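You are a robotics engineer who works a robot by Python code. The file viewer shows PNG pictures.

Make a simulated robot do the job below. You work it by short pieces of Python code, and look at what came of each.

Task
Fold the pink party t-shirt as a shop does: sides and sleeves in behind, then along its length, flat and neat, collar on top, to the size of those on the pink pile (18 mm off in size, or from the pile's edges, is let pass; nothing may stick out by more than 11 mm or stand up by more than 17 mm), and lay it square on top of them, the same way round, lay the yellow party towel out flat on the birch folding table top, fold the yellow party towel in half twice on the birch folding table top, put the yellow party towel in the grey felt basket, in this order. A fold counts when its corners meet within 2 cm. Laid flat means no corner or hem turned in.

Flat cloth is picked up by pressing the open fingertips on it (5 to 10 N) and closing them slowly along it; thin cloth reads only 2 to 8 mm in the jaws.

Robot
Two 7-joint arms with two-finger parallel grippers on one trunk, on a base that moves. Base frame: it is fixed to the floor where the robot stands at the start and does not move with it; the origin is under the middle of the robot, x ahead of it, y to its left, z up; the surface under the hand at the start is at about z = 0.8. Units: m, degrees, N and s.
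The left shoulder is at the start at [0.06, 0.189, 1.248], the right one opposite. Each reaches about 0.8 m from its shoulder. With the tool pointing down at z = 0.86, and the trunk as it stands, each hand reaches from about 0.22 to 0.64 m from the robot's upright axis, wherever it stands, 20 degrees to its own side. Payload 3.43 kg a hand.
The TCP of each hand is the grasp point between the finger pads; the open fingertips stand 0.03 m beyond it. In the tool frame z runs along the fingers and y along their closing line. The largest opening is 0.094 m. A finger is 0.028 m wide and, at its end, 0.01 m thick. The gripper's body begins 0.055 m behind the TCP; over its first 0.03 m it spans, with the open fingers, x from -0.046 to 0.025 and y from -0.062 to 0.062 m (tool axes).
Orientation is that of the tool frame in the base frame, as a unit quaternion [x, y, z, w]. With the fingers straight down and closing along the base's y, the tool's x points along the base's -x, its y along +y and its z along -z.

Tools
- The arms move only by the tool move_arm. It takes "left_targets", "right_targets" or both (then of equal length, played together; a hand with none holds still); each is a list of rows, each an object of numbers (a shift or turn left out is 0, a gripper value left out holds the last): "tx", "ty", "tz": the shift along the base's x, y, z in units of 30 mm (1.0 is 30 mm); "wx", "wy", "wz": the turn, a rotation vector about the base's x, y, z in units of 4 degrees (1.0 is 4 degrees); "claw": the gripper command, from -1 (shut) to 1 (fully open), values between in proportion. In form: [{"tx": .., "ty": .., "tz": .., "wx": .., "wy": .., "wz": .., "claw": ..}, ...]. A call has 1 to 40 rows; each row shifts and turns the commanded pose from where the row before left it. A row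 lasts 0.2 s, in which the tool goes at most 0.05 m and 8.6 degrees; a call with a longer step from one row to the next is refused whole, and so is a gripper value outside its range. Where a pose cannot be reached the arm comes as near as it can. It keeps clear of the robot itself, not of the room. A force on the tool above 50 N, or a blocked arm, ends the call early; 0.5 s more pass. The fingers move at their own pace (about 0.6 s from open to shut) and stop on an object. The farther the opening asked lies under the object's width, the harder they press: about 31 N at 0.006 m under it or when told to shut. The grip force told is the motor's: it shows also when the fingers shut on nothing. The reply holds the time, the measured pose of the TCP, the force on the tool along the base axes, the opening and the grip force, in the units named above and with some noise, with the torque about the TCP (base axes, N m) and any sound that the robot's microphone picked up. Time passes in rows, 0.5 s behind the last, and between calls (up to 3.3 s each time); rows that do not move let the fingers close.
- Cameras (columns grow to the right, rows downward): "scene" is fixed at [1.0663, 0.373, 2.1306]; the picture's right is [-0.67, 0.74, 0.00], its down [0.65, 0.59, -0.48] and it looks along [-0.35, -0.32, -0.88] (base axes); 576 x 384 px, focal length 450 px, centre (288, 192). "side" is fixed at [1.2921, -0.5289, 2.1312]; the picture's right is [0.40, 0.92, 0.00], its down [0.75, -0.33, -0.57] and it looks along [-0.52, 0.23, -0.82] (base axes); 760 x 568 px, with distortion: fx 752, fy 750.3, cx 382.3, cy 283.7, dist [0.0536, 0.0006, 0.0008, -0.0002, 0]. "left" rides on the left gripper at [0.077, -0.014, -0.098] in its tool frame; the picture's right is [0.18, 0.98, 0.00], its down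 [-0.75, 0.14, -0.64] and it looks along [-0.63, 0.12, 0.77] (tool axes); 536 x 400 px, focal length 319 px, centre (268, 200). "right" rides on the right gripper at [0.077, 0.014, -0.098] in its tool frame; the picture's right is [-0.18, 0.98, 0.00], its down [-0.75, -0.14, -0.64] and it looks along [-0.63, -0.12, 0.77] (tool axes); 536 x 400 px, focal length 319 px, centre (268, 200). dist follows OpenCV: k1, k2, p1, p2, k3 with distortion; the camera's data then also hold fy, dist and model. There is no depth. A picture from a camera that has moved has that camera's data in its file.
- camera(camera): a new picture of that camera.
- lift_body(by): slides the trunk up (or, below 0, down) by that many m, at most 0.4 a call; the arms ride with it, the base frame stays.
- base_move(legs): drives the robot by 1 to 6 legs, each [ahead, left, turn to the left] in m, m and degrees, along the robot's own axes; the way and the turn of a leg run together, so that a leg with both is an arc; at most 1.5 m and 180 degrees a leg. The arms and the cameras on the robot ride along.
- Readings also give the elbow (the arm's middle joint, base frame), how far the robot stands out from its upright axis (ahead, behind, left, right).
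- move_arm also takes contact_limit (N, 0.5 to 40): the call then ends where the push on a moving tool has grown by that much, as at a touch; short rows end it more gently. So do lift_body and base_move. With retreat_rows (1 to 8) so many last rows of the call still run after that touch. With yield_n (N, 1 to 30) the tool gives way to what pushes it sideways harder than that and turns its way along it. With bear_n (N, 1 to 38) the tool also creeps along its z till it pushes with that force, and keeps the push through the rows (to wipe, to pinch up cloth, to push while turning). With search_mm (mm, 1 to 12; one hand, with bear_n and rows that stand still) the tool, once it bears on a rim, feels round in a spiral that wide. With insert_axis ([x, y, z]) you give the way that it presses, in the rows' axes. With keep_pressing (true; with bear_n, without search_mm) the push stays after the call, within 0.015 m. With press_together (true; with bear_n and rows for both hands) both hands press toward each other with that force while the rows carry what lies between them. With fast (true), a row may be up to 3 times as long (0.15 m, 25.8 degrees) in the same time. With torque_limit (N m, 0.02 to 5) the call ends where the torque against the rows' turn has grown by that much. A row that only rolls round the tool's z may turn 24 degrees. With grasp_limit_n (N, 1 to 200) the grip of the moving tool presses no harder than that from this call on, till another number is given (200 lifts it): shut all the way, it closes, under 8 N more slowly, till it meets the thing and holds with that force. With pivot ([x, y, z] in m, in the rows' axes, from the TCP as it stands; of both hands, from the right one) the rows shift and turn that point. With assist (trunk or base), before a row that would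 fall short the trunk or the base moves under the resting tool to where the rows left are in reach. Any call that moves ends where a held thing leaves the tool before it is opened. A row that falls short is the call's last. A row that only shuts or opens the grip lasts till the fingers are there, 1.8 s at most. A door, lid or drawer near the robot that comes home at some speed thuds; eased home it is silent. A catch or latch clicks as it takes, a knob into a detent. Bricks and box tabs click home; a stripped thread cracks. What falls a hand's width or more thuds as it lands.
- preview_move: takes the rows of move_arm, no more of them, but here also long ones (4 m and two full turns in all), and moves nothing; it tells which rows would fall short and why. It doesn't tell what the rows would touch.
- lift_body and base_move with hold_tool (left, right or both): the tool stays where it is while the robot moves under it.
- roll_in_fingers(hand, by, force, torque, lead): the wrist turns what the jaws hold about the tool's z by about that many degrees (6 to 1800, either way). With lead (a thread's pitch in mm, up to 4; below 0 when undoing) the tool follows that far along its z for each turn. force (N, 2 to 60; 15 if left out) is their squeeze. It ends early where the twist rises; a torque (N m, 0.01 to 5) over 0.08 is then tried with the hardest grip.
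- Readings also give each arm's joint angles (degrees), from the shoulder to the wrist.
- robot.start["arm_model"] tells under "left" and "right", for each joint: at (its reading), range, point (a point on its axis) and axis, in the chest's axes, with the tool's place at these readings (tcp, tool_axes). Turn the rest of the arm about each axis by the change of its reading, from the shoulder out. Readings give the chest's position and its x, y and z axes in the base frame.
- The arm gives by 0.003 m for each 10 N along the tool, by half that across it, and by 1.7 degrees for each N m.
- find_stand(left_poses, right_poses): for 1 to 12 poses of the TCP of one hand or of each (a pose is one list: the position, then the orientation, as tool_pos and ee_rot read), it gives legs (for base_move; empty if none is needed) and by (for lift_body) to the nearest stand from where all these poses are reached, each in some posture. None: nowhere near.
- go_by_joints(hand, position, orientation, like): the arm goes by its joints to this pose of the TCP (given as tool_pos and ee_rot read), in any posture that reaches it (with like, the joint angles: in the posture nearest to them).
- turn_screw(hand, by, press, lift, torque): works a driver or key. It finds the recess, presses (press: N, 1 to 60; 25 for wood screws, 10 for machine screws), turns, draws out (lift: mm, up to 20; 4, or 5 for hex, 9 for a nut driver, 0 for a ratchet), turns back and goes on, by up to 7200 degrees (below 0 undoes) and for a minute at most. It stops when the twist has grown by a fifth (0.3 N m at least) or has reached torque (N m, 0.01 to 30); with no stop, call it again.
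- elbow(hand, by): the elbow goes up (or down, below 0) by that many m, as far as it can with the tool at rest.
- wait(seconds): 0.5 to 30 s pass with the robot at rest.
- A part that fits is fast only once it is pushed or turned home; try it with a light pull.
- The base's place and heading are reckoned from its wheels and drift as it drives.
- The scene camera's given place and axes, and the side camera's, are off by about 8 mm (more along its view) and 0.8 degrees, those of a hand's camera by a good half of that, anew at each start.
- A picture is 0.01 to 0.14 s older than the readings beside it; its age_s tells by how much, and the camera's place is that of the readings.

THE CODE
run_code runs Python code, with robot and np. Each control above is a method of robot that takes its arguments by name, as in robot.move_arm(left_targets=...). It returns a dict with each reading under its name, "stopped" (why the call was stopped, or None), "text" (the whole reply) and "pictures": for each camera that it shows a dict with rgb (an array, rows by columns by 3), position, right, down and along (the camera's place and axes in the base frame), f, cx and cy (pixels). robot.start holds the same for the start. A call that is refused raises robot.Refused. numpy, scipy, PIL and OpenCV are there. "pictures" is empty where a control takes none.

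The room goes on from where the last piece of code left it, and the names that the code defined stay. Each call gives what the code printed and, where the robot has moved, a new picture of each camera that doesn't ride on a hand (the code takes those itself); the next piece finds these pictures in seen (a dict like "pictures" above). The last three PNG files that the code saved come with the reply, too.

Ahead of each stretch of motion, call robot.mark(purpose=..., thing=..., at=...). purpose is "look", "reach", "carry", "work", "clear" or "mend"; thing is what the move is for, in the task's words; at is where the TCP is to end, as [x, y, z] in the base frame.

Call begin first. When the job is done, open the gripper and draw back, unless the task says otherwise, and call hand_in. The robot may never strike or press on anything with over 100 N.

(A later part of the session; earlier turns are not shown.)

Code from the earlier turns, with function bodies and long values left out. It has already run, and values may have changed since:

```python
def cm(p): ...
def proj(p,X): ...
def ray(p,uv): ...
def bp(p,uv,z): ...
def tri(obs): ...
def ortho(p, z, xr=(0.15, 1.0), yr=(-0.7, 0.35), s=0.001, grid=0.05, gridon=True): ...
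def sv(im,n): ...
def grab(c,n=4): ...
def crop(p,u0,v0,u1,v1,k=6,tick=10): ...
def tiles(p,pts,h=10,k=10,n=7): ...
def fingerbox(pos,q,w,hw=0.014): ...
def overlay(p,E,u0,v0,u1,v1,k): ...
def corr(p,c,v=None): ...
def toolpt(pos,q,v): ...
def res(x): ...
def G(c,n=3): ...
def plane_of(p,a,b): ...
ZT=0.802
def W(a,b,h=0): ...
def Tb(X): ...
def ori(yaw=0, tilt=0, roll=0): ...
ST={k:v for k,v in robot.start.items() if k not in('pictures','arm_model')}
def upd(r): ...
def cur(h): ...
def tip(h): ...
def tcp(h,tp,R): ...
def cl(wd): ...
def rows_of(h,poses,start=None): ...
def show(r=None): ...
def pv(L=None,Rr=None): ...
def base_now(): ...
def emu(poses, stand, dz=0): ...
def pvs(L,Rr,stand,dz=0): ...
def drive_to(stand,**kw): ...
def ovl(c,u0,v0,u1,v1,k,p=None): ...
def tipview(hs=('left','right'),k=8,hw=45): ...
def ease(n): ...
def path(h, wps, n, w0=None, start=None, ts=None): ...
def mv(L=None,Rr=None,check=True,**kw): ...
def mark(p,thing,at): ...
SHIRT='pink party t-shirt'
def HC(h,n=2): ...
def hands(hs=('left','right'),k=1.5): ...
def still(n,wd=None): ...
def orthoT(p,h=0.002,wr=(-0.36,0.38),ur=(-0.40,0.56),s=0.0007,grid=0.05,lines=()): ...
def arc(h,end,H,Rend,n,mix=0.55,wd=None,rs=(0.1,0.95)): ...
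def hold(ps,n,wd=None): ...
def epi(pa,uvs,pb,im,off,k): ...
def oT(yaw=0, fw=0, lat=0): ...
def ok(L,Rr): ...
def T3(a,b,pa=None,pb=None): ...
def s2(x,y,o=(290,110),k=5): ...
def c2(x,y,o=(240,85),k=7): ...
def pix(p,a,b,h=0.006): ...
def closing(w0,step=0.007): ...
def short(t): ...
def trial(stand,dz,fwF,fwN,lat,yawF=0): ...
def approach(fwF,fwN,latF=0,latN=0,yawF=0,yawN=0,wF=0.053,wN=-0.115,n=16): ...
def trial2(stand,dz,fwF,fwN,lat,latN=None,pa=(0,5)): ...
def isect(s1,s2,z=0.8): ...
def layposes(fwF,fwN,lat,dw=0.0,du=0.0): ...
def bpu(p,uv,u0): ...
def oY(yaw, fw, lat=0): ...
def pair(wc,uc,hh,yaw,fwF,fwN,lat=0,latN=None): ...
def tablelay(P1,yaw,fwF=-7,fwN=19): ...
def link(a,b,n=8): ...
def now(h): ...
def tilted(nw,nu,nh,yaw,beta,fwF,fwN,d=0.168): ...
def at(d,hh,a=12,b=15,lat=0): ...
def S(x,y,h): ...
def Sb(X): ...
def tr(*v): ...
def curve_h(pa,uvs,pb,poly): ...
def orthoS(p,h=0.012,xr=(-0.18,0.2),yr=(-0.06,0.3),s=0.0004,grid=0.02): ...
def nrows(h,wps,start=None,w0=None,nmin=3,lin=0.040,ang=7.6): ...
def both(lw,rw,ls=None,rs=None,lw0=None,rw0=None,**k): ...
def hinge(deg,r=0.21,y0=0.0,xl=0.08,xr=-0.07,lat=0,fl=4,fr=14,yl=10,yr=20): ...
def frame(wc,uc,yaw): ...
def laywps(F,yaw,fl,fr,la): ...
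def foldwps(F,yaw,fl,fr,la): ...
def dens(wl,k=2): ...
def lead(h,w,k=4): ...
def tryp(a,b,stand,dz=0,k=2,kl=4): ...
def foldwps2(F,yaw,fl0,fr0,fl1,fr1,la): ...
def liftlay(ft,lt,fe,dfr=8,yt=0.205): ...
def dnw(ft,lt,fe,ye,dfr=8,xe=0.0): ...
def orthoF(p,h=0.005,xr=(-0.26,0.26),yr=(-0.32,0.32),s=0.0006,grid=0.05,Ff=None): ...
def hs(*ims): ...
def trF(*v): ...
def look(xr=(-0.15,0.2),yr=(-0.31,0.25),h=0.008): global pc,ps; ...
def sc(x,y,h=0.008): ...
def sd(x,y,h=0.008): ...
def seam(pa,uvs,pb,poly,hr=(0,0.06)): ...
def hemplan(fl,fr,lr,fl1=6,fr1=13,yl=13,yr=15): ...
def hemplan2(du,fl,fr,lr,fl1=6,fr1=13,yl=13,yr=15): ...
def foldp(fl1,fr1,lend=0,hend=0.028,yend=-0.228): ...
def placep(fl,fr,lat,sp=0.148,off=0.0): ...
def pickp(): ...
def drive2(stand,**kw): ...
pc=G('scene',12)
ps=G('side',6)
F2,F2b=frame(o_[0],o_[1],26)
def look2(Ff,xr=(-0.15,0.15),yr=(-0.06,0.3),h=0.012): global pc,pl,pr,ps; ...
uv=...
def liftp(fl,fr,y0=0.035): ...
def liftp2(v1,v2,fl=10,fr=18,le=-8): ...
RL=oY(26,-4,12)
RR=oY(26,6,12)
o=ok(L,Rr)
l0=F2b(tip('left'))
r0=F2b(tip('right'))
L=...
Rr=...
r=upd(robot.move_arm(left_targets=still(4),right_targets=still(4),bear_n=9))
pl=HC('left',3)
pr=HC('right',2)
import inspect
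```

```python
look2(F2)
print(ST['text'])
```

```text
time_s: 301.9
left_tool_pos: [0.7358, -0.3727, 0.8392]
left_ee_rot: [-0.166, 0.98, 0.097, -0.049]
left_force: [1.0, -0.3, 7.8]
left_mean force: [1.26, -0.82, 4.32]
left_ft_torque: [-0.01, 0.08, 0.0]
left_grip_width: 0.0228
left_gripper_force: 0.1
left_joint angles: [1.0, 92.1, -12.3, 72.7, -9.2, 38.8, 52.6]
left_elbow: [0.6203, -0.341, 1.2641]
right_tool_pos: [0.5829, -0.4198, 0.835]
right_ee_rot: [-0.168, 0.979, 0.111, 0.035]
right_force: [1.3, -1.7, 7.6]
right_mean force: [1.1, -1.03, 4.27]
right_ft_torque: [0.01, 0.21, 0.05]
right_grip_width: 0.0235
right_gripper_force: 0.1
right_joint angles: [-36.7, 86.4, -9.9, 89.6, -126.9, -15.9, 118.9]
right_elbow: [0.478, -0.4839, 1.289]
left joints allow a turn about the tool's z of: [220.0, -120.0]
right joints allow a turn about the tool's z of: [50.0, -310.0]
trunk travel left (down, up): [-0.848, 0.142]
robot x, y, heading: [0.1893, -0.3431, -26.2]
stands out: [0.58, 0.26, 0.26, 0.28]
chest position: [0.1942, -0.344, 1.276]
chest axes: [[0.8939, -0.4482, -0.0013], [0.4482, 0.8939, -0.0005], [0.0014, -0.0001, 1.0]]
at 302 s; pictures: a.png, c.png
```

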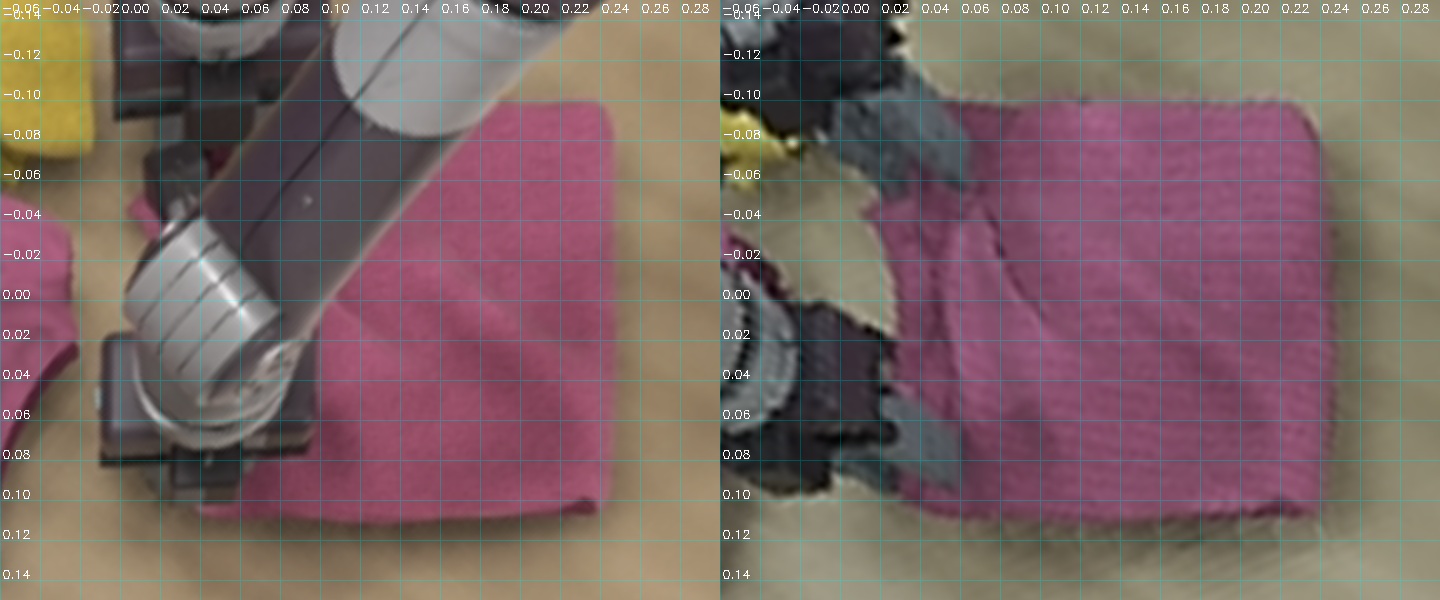

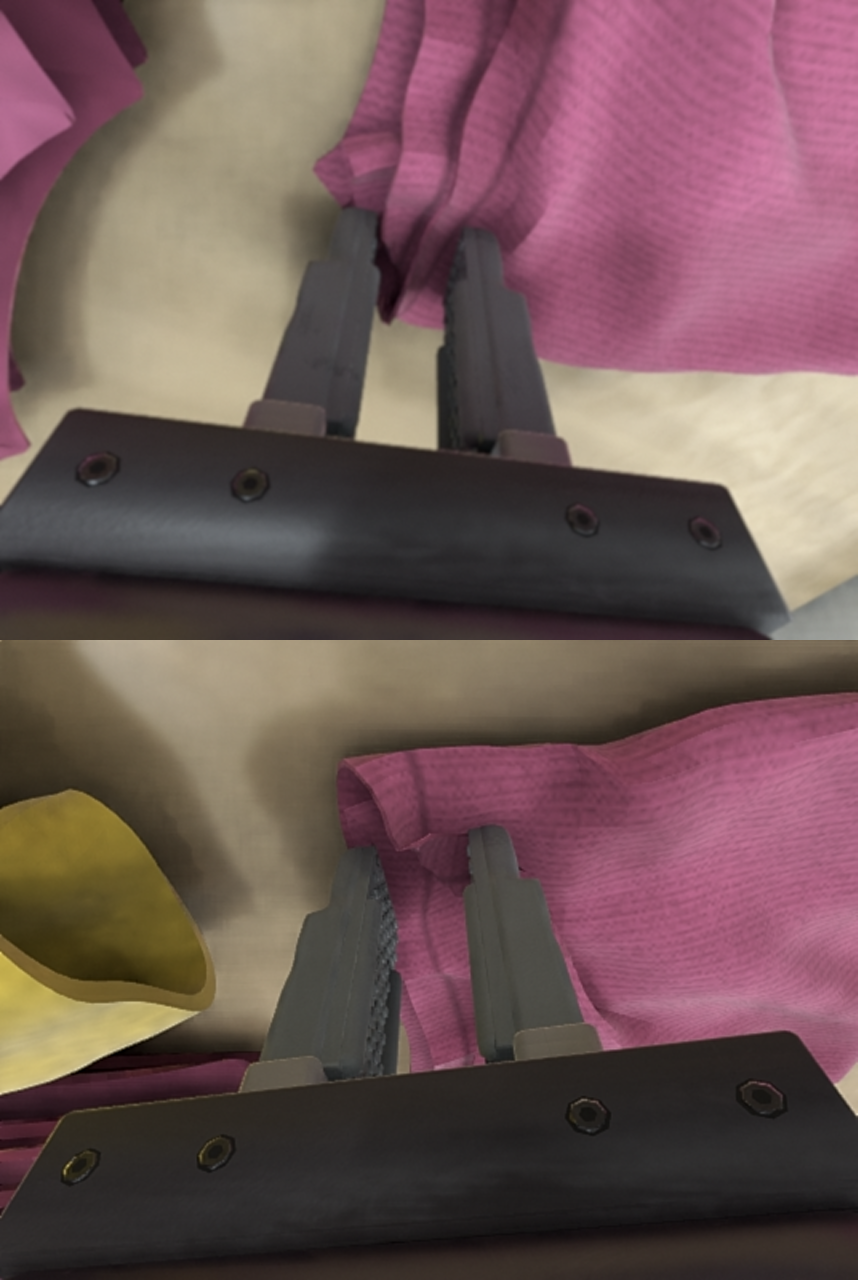

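```python
def close_keep(h,toward,ws=(0.018,0.0125,0.0),sh=(0.0025,0.003,0.0035)):
    R=cur(h)[1]; ax=R.apply([0,1,0]); 
    if ax@toward<0: ax=-ax
    rows=still(3)
    for w_,s_ in zip(ws,sh):
        d=ax*s_/0.03; rows.append(dict(tx=float(d[0]),ty=float(d[1]),tz=float(d[2]),claw=cl(w_)))
    return rows+still(3)
tw=F2(0,-1,0)-F2(0,0,0)
mark('reach',SHIRT,tip('left'))
r=upd(robot.move_arm(left_targets=close_keep('left',tw),right_targets=close_keep('right',tw),bear_n=9)); show(r)
print(F2b(tip('left')),F2b(tip('right')))
look2(F2)
```

```text
left tip [ 0.1936 -0.0228  0.0074] F [-0.6, 2.4, 10.2] w 0.0041 gf 8.8 J [0.3, 93.7, -12.8, 69.5, -8.9, 41.7, 52.9]
right tip [ 0.0562 -0.0842  0.0025] F [0.2, 2.5, 11.1] w 0.0035 gf 7.4 J [-35.4, 87.0, -10.1, 88.5, -128.9, -17.0, 119.9]
t 303.9 base [0.1893, -0.343, -26.2] chest [0.1936, -0.3429, 1.2758]
[0.07902807 0.03024005 0.00737515] [-0.07138314  0.03526233  0.00254843]
at 304 s; pictures: scene, side, a.png, c.png
```

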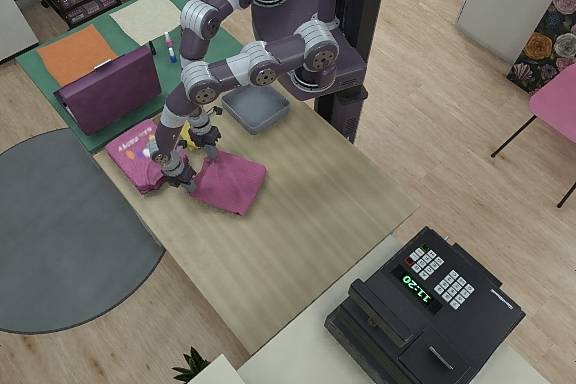

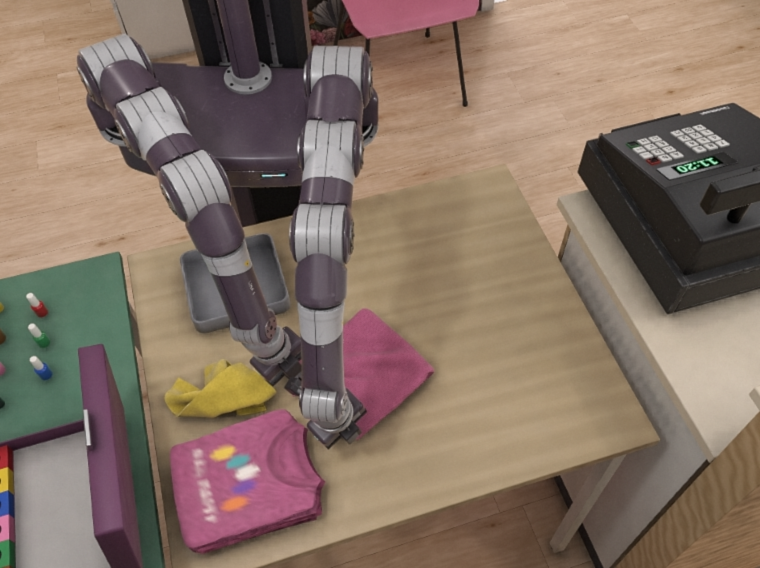

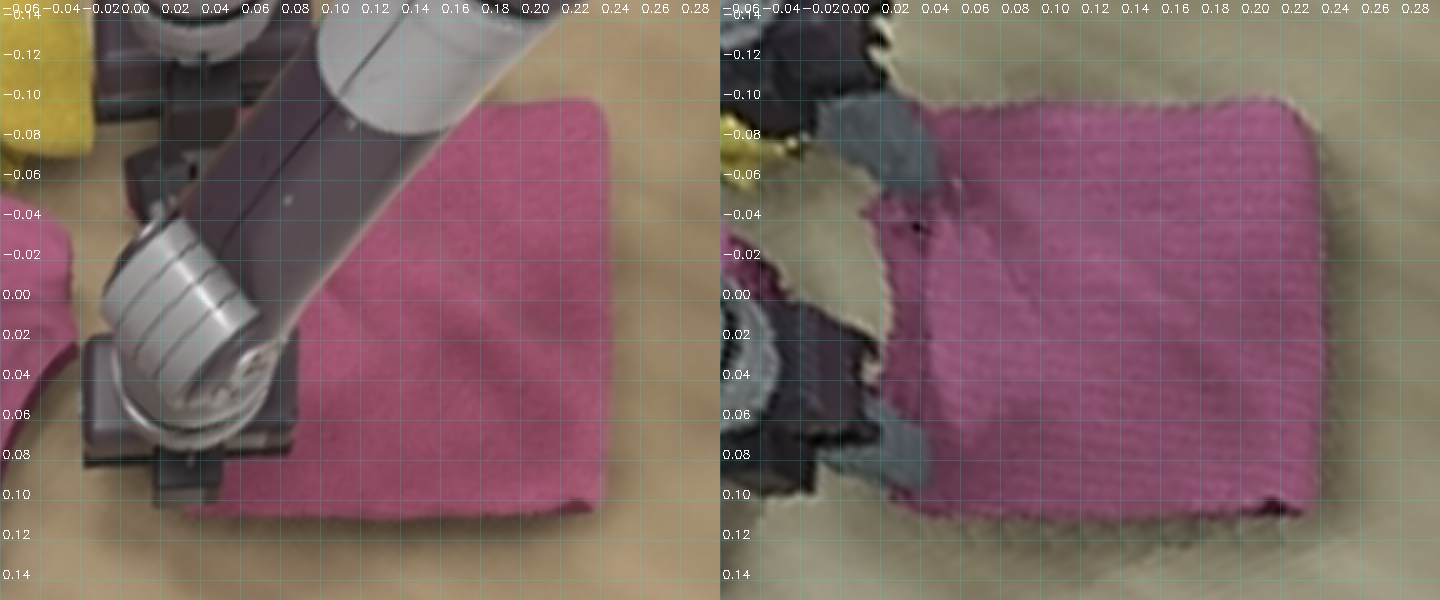

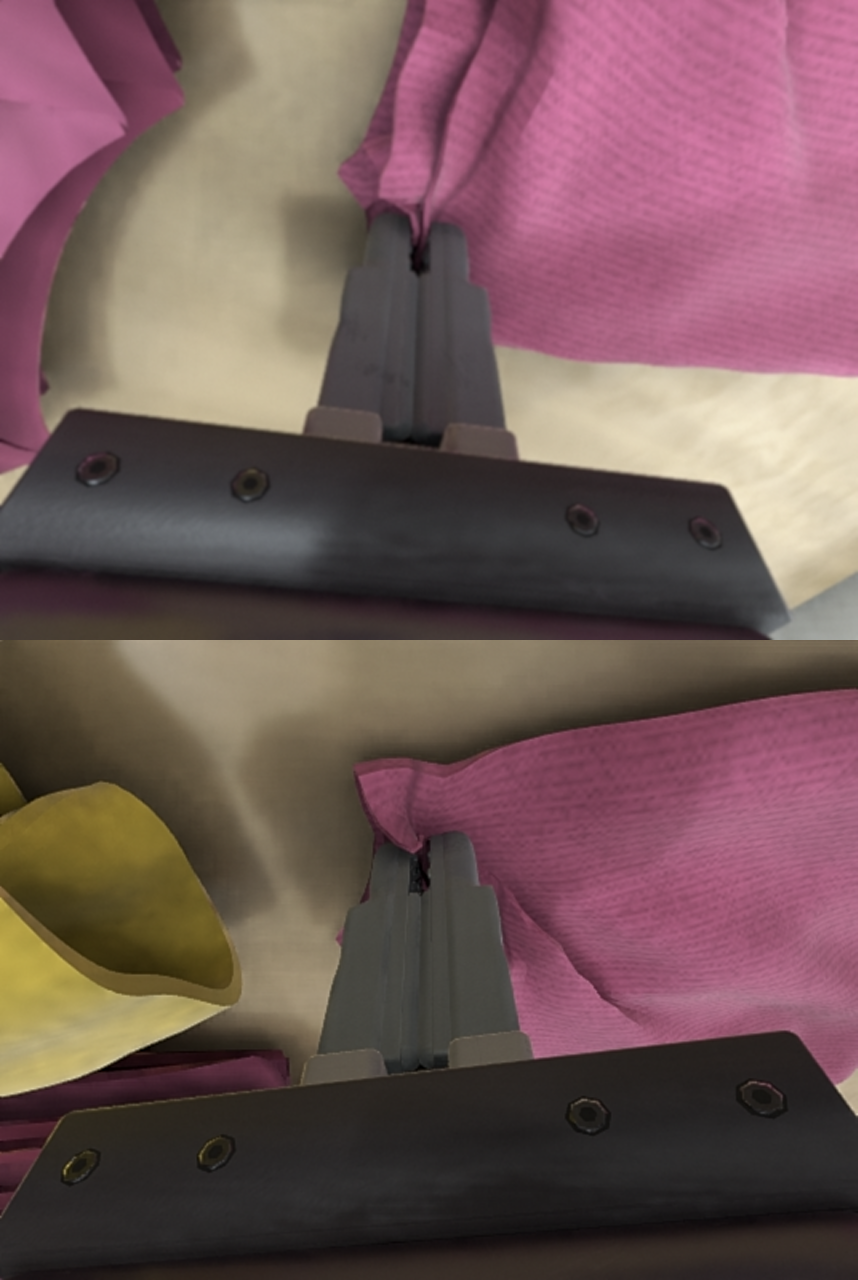

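```python
a,b=liftp2((16,10),(20,2))
a0=[(F2(0.08,0.034,0.036),oY(26,-3,10),0.0)]; b0=[(F2(-0.072,0.037,0.031),oY(26,13,10),0.0)]
mark('carry',SHIRT,a[-1][0])
L,Rr=both(a0,b0,lw0=0.0,rw0=0.0,lin=0.012)
mv(L,Rr)
look2(F2)
```

```text
left tip [ 0.1935 -0.0199  0.0327] F [0.6, 0.0, 0.0] w 0.0036 gf 8.0 J [1.3, 86.0, -11.2, 79.1, -8.2, 35.3, 52.2]
right tip [ 0.0546 -0.085   0.0272] F [1.5, -0.4, 0.3] w 0.0027 gf 4.3 J [-36.4, 74.5, 3.2, 93.9, -74.7, -11.9, 65.8]
t 305.9 base [0.1893, -0.3431, -26.2] chest [0.1958, -0.344, 1.2755]
at 306 s; pictures: scene, side, a.png, c.png
```

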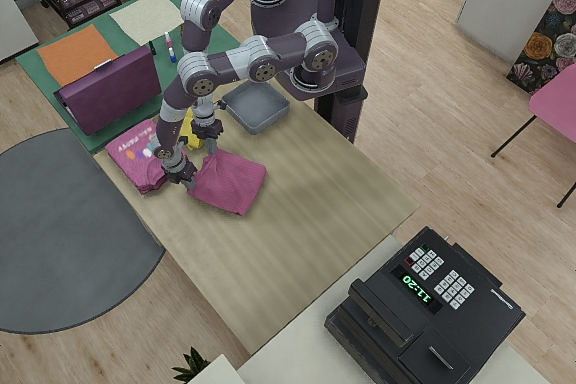

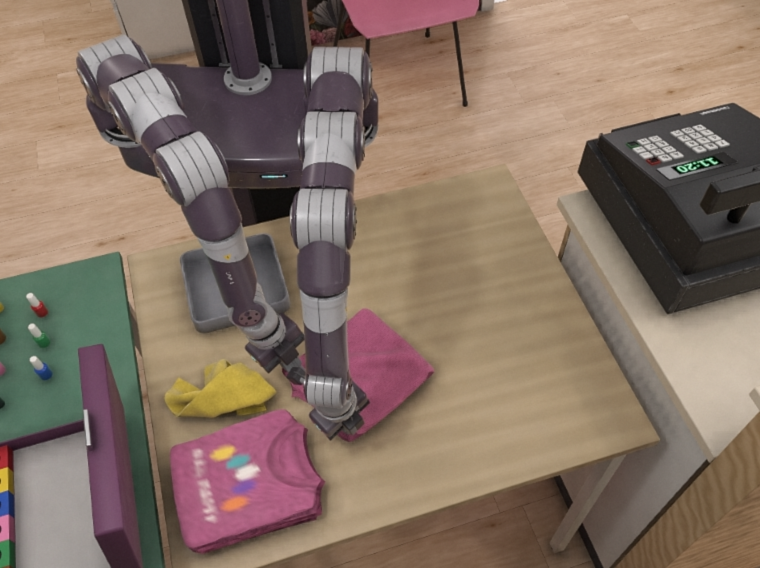

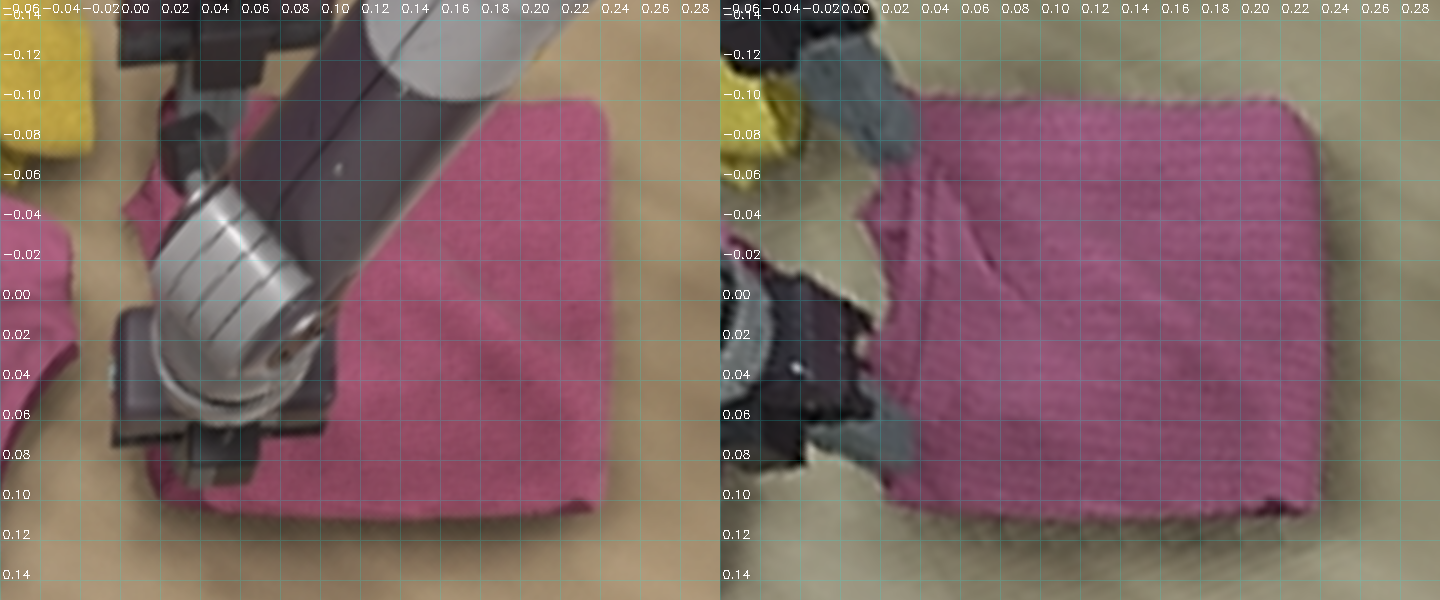

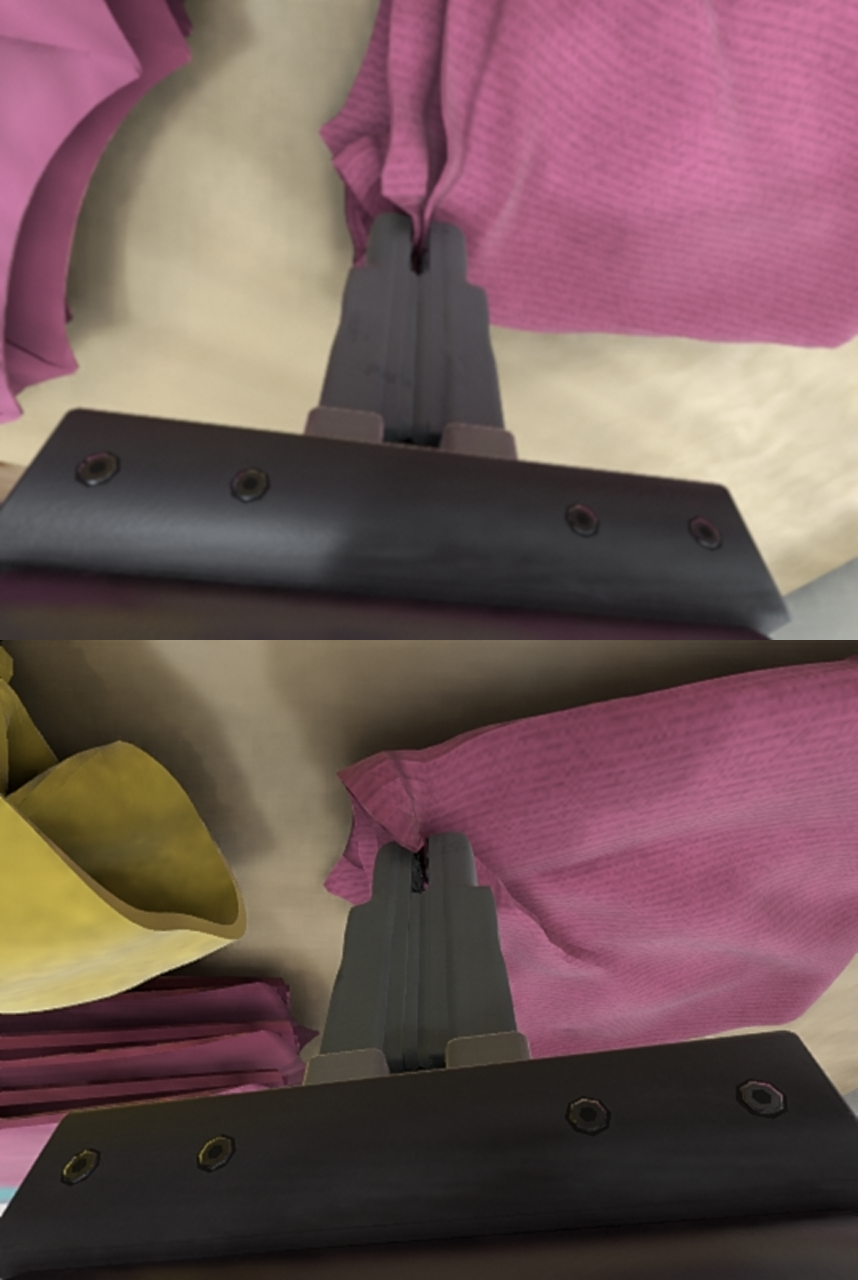

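```python
for h_ in (0.005,0.015,0.03):
    print(h_,'L collar tip',np.round(F2b(bp(pl,(322/1.6,130/1.6),ZT+h_)),4),'R tip',np.round(F2b(bp(pr,(326/1.6,(888-640)/1.6),ZT+h_)),4))
uv=proj(ps,F2(0,0.02,0.01))[0]; print(uv)
sv(hs(crop(ps,270,345,380,455,8)),'a.png')
uv=proj(pc,F2(0,0.02,0.01))[0]; print(uv)
sv(hs(crop(pc,170,130,245,205,12)),'b.png')
sv(hs(crop(pl,160,20,340,200,4),crop(pr,160,20,340,200,4)),'c.png')
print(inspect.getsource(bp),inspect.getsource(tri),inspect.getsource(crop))
```

```text
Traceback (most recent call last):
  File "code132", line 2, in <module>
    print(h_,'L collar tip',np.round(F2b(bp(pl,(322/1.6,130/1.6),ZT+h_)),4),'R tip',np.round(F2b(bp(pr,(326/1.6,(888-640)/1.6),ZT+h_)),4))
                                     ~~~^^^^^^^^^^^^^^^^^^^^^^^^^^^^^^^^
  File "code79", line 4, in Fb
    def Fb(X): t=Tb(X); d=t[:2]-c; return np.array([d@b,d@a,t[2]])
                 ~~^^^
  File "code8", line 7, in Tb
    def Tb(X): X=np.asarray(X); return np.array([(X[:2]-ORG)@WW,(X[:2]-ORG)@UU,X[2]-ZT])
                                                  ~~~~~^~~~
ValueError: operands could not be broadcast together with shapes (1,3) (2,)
at 306 s; pictures: none, as the robot has not moved
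```

```python
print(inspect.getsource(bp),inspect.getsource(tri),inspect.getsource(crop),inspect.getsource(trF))
for h_ in (0.005,0.015,0.03):
    print(h_,'L collar tip',np.round(F2b(bp(pl,(322/1.6,130/1.6),ZT+h_)[0]),4),'R tip',np.round(F2b(bp(pr,(326/1.6,(888-640)/1.6),ZT+h_)[0]),4))
sv(hs(crop(ps,270,345,380,455,8)),'a.png')
sv(hs(crop(pc,170,130,245,205,12)),'b.png')
sv(hs(crop(pl,160,20,340,200,4),crop(pr,160,20,340,200,4)),'c.png')
```

```text
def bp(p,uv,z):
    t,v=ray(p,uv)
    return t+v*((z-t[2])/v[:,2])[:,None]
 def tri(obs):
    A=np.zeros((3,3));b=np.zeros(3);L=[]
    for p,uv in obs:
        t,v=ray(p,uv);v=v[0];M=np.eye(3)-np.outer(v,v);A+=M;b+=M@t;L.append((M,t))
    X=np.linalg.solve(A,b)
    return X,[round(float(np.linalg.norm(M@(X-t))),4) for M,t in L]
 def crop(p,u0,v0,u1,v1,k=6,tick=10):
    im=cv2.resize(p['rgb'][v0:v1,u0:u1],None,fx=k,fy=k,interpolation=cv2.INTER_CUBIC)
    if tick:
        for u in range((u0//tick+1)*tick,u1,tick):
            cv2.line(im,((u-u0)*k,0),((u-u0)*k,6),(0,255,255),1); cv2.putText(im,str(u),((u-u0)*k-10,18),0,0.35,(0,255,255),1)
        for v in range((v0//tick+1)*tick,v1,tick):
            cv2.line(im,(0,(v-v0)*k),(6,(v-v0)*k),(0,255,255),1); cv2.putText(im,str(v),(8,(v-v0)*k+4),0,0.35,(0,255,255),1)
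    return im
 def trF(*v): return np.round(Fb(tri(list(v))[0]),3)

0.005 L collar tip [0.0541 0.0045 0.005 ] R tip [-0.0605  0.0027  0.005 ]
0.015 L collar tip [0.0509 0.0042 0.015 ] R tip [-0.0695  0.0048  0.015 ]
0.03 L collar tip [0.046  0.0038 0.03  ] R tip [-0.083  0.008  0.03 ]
at 306 s; pictures: a.png, b.png, c.png
```

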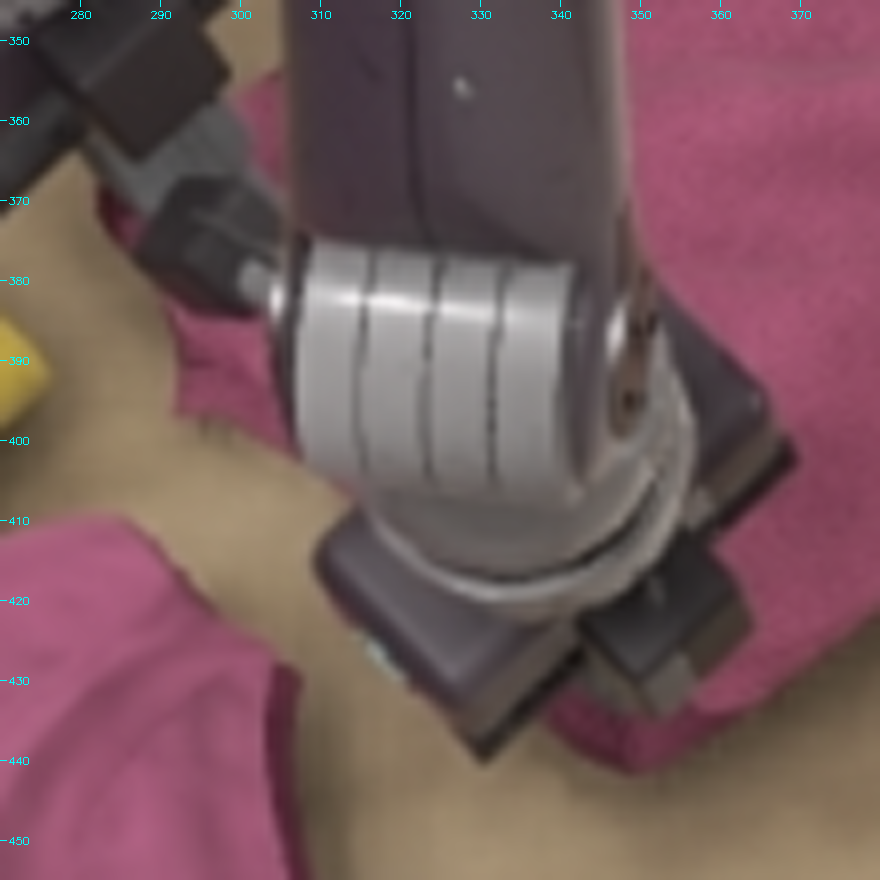

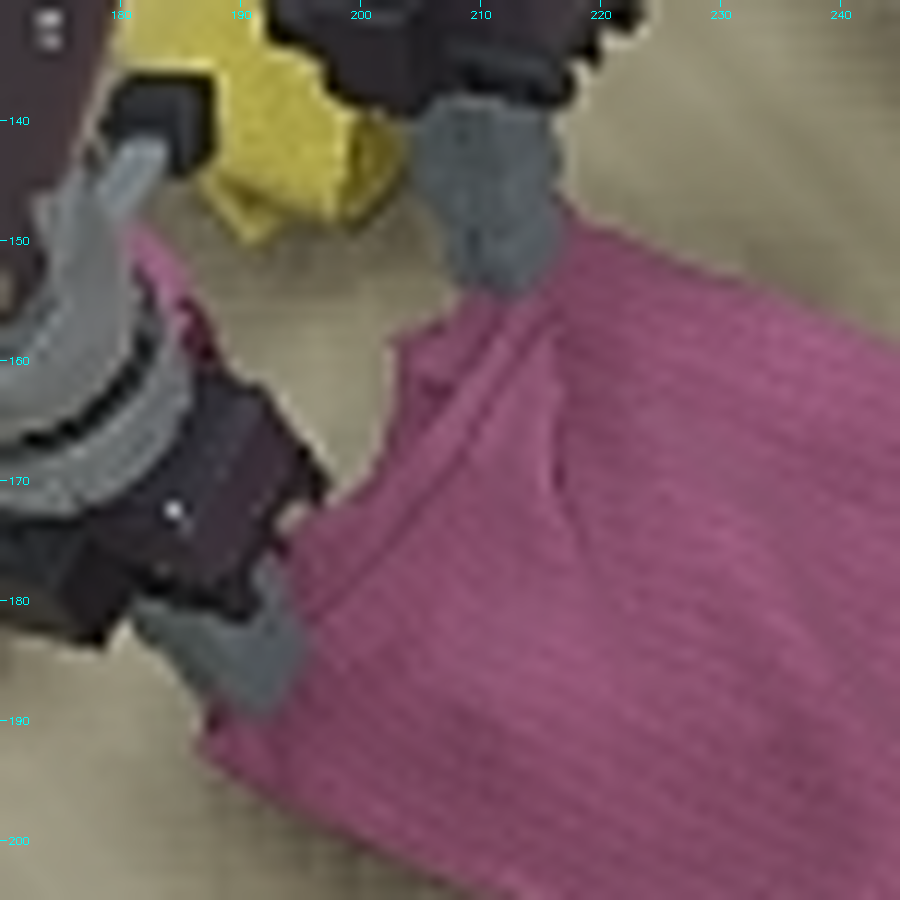

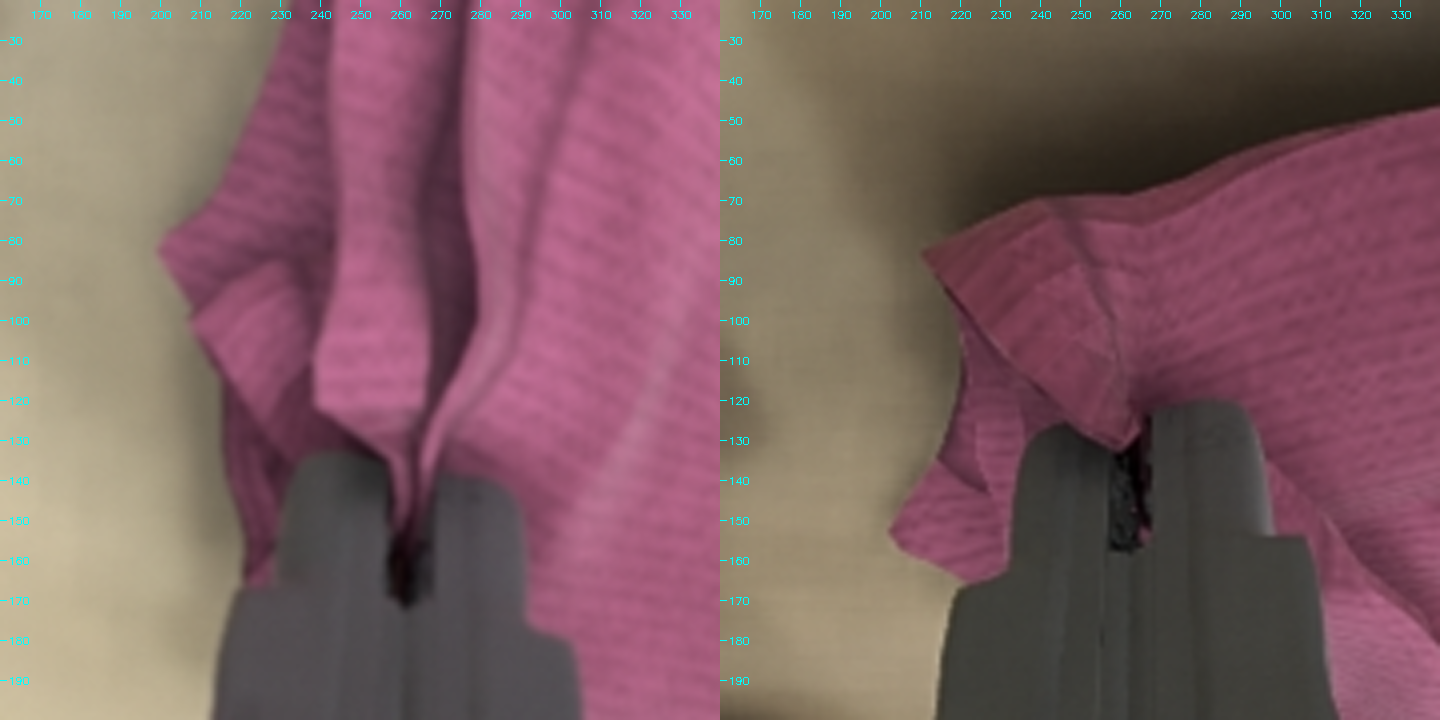

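```python
print(ST['left_ft_torque'],ST['right_ft_torque'])
a0=[(F2(0.080,0.044,0.024),oY(26,-3,6),0.0),(F2(0.080,0.044,0.0235),oY(26,-3,5),0.014),(F2(0.083,0.042,0.027),oY(26,-3,3),0.034)]
b0=[(F2(-0.072,0.047,0.018),oY(26,11,6),0.0),(F2(-0.072,0.047,0.0175),oY(26,10,5),0.014),(F2(-0.075,0.045,0.021),oY(26,8,3),0.034)]
L=path('left',a0[:1],3,w0=0.0)+[a0[1],a0[2]]; Rr=path('right',b0[:1],3,w0=0.0)+[b0[1],b0[2]]
mark('mend',SHIRT,a0[-1][0])
mv(L,Rr)
print(ST['left_ft_torque'],ST['right_ft_torque'])
pl0,pr0=pl,pr
look2(F2)
```

```text
[0.0, 0.08, 0.0] [0.08, 0.19, 0.07]
left tip [ 0.1924 -0.0108  0.0264] F [0.3, -0.3, 0.3] w 0.0336 gf 0.0 J [4.7, 84.7, -8.9, 83.6, -1.1, 24.5, 42.2]
right tip [ 0.0492 -0.0767  0.0206] F [0.8, -0.4, 0.1] w 0.0337 gf 0.1 J [-41.8, 84.5, -12.0, 97.2, -118.2, -4.3, 114.3]
t 308.0 base [0.1893, -0.3431, -26.2] chest [0.1959, -0.3441, 1.2857]
[0.02, 0.04, 0.01] [0.06, 0.1, 0.01]
at 308 s; pictures: scene, side, a.png, c.png
```

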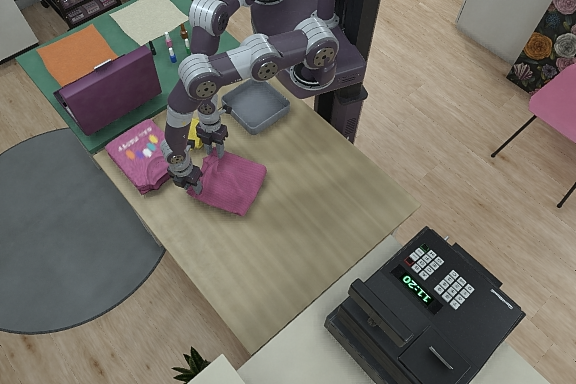

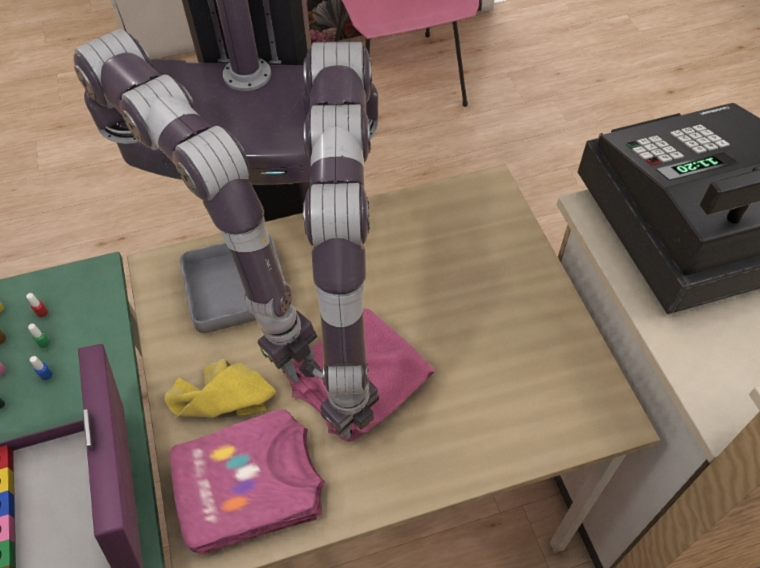

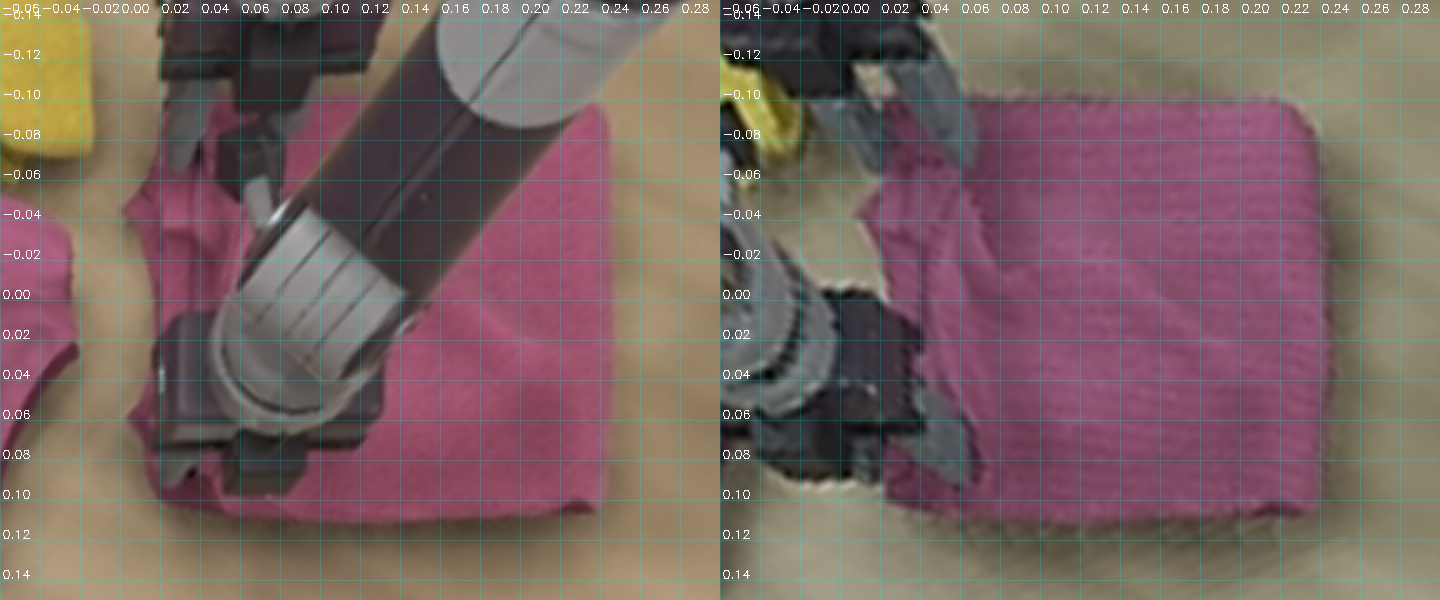

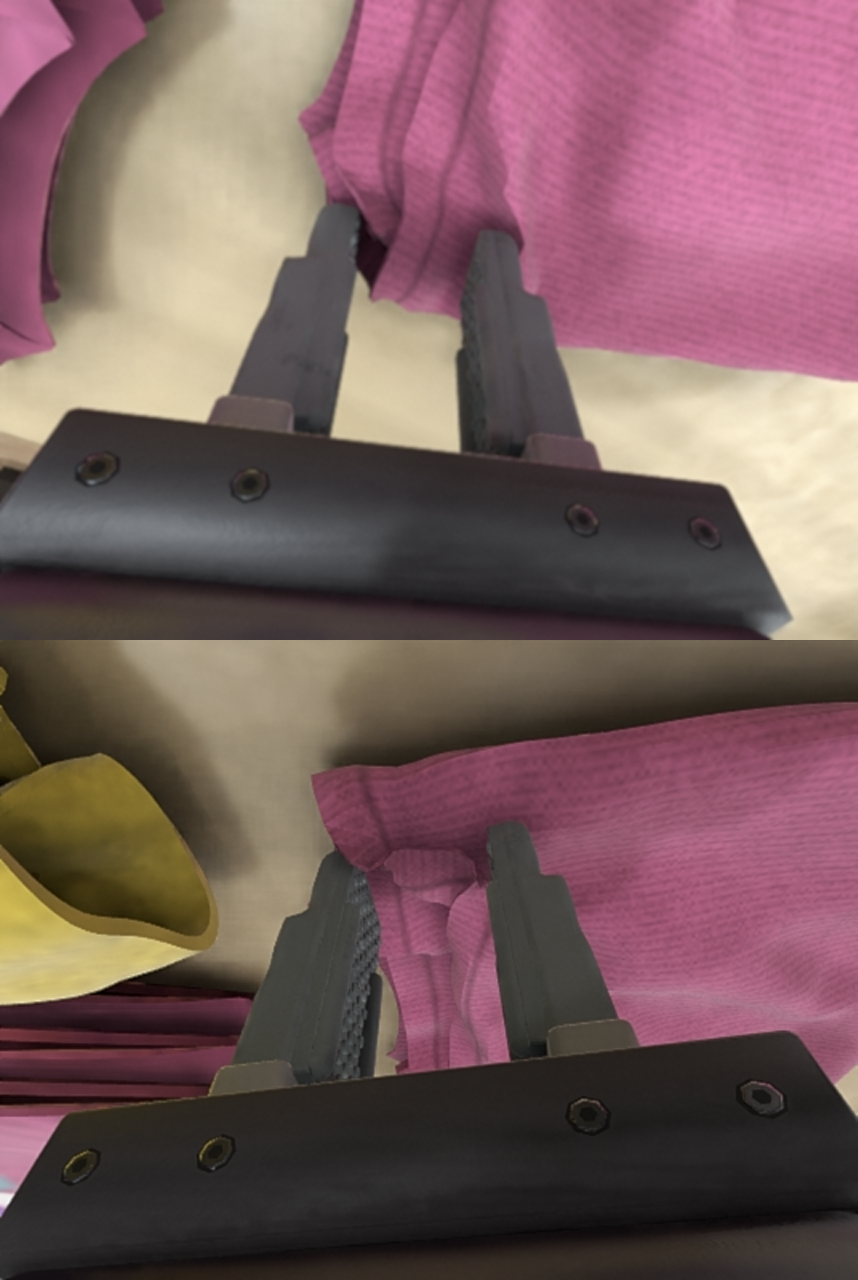

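```python
T0={h:np.array(ST[h+'_ft_torque']) for h in ('left','right')}; F0={h:np.array(ST[h+'_force']) for h in ('left','right')}
a0=[(F2(0.083,0.0405,0.012),oY(26,-3,2),None)]; b0=[(F2(-0.075,0.044,0.007),oY(26,6,2),None)]
L=path('left',a0,2); Rr=path('right',b0,2)
mark('reach',SHIRT,a0[-1][0])
r=upd(robot.move_arm(left_targets=rows_of('left',L)+still(6),right_targets=rows_of('right',Rr)+still(6),bear_n=10)); show(r)
ex=F2(1,0,0)-F2(0,0,0); ey=F2(0,1,0)-F2(0,0,0)
def bal():
    for h in ('left','right'):
        Fv=np.array(ST[h+'_force'])-F0[h]; T=np.array(ST[h+'_ft_torque'])-T0[h]
        Tt=T+np.cross(-0.03*cur(h)[1].apply([0,0,1]),Fv)  # about the fingertips' middle
        print(h,np.round(F2b(tip(h)),4),'N',np.round(Fv,1),'centre of push y',round(float(Tt@ex/Fv[2]),4),'x',round(float(-Tt@ey/Fv[2]),4))
bal()
look2(F2)
```

```text
left tip [ 0.1923 -0.0104  0.0163] F [0.5, -0.5, 0.3] w 0.0336 gf 0.0 J [5.1, 86.3, -8.7, 82.1, 0.7, 24.1, 40.1]
right tip [ 0.0492 -0.0766  0.0207] F [1.0, -0.4, 0.3] w 0.0337 gf 0.1 J [-41.8, 84.5, -12.0, 97.2, -119.5, -4.3, 115.5]
t 308.7 base [0.1893, -0.3431, -26.2] chest [0.1961, -0.3438, 1.2857]
code135:11: RuntimeWarning: divide by zero encountered in scalar divide
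  print(h,np.round(F2b(tip(h)),4),'N',np.round(Fv,1),'centre of push y',round(float(Tt@ex/Fv[2]),4),'x',round(float(-Tt@ey/Fv[2]),4))
left [0.0833 0.042  0.0163] N [ 0.2 -0.2  0. ] centre of push y inf x -inf
right [-0.0743  0.0452  0.0207] N [0.2 0.  0.2] centre of push y 0.1053 x -0.1571
at 309 s; pictures: scene, side, a.png, c.png
```

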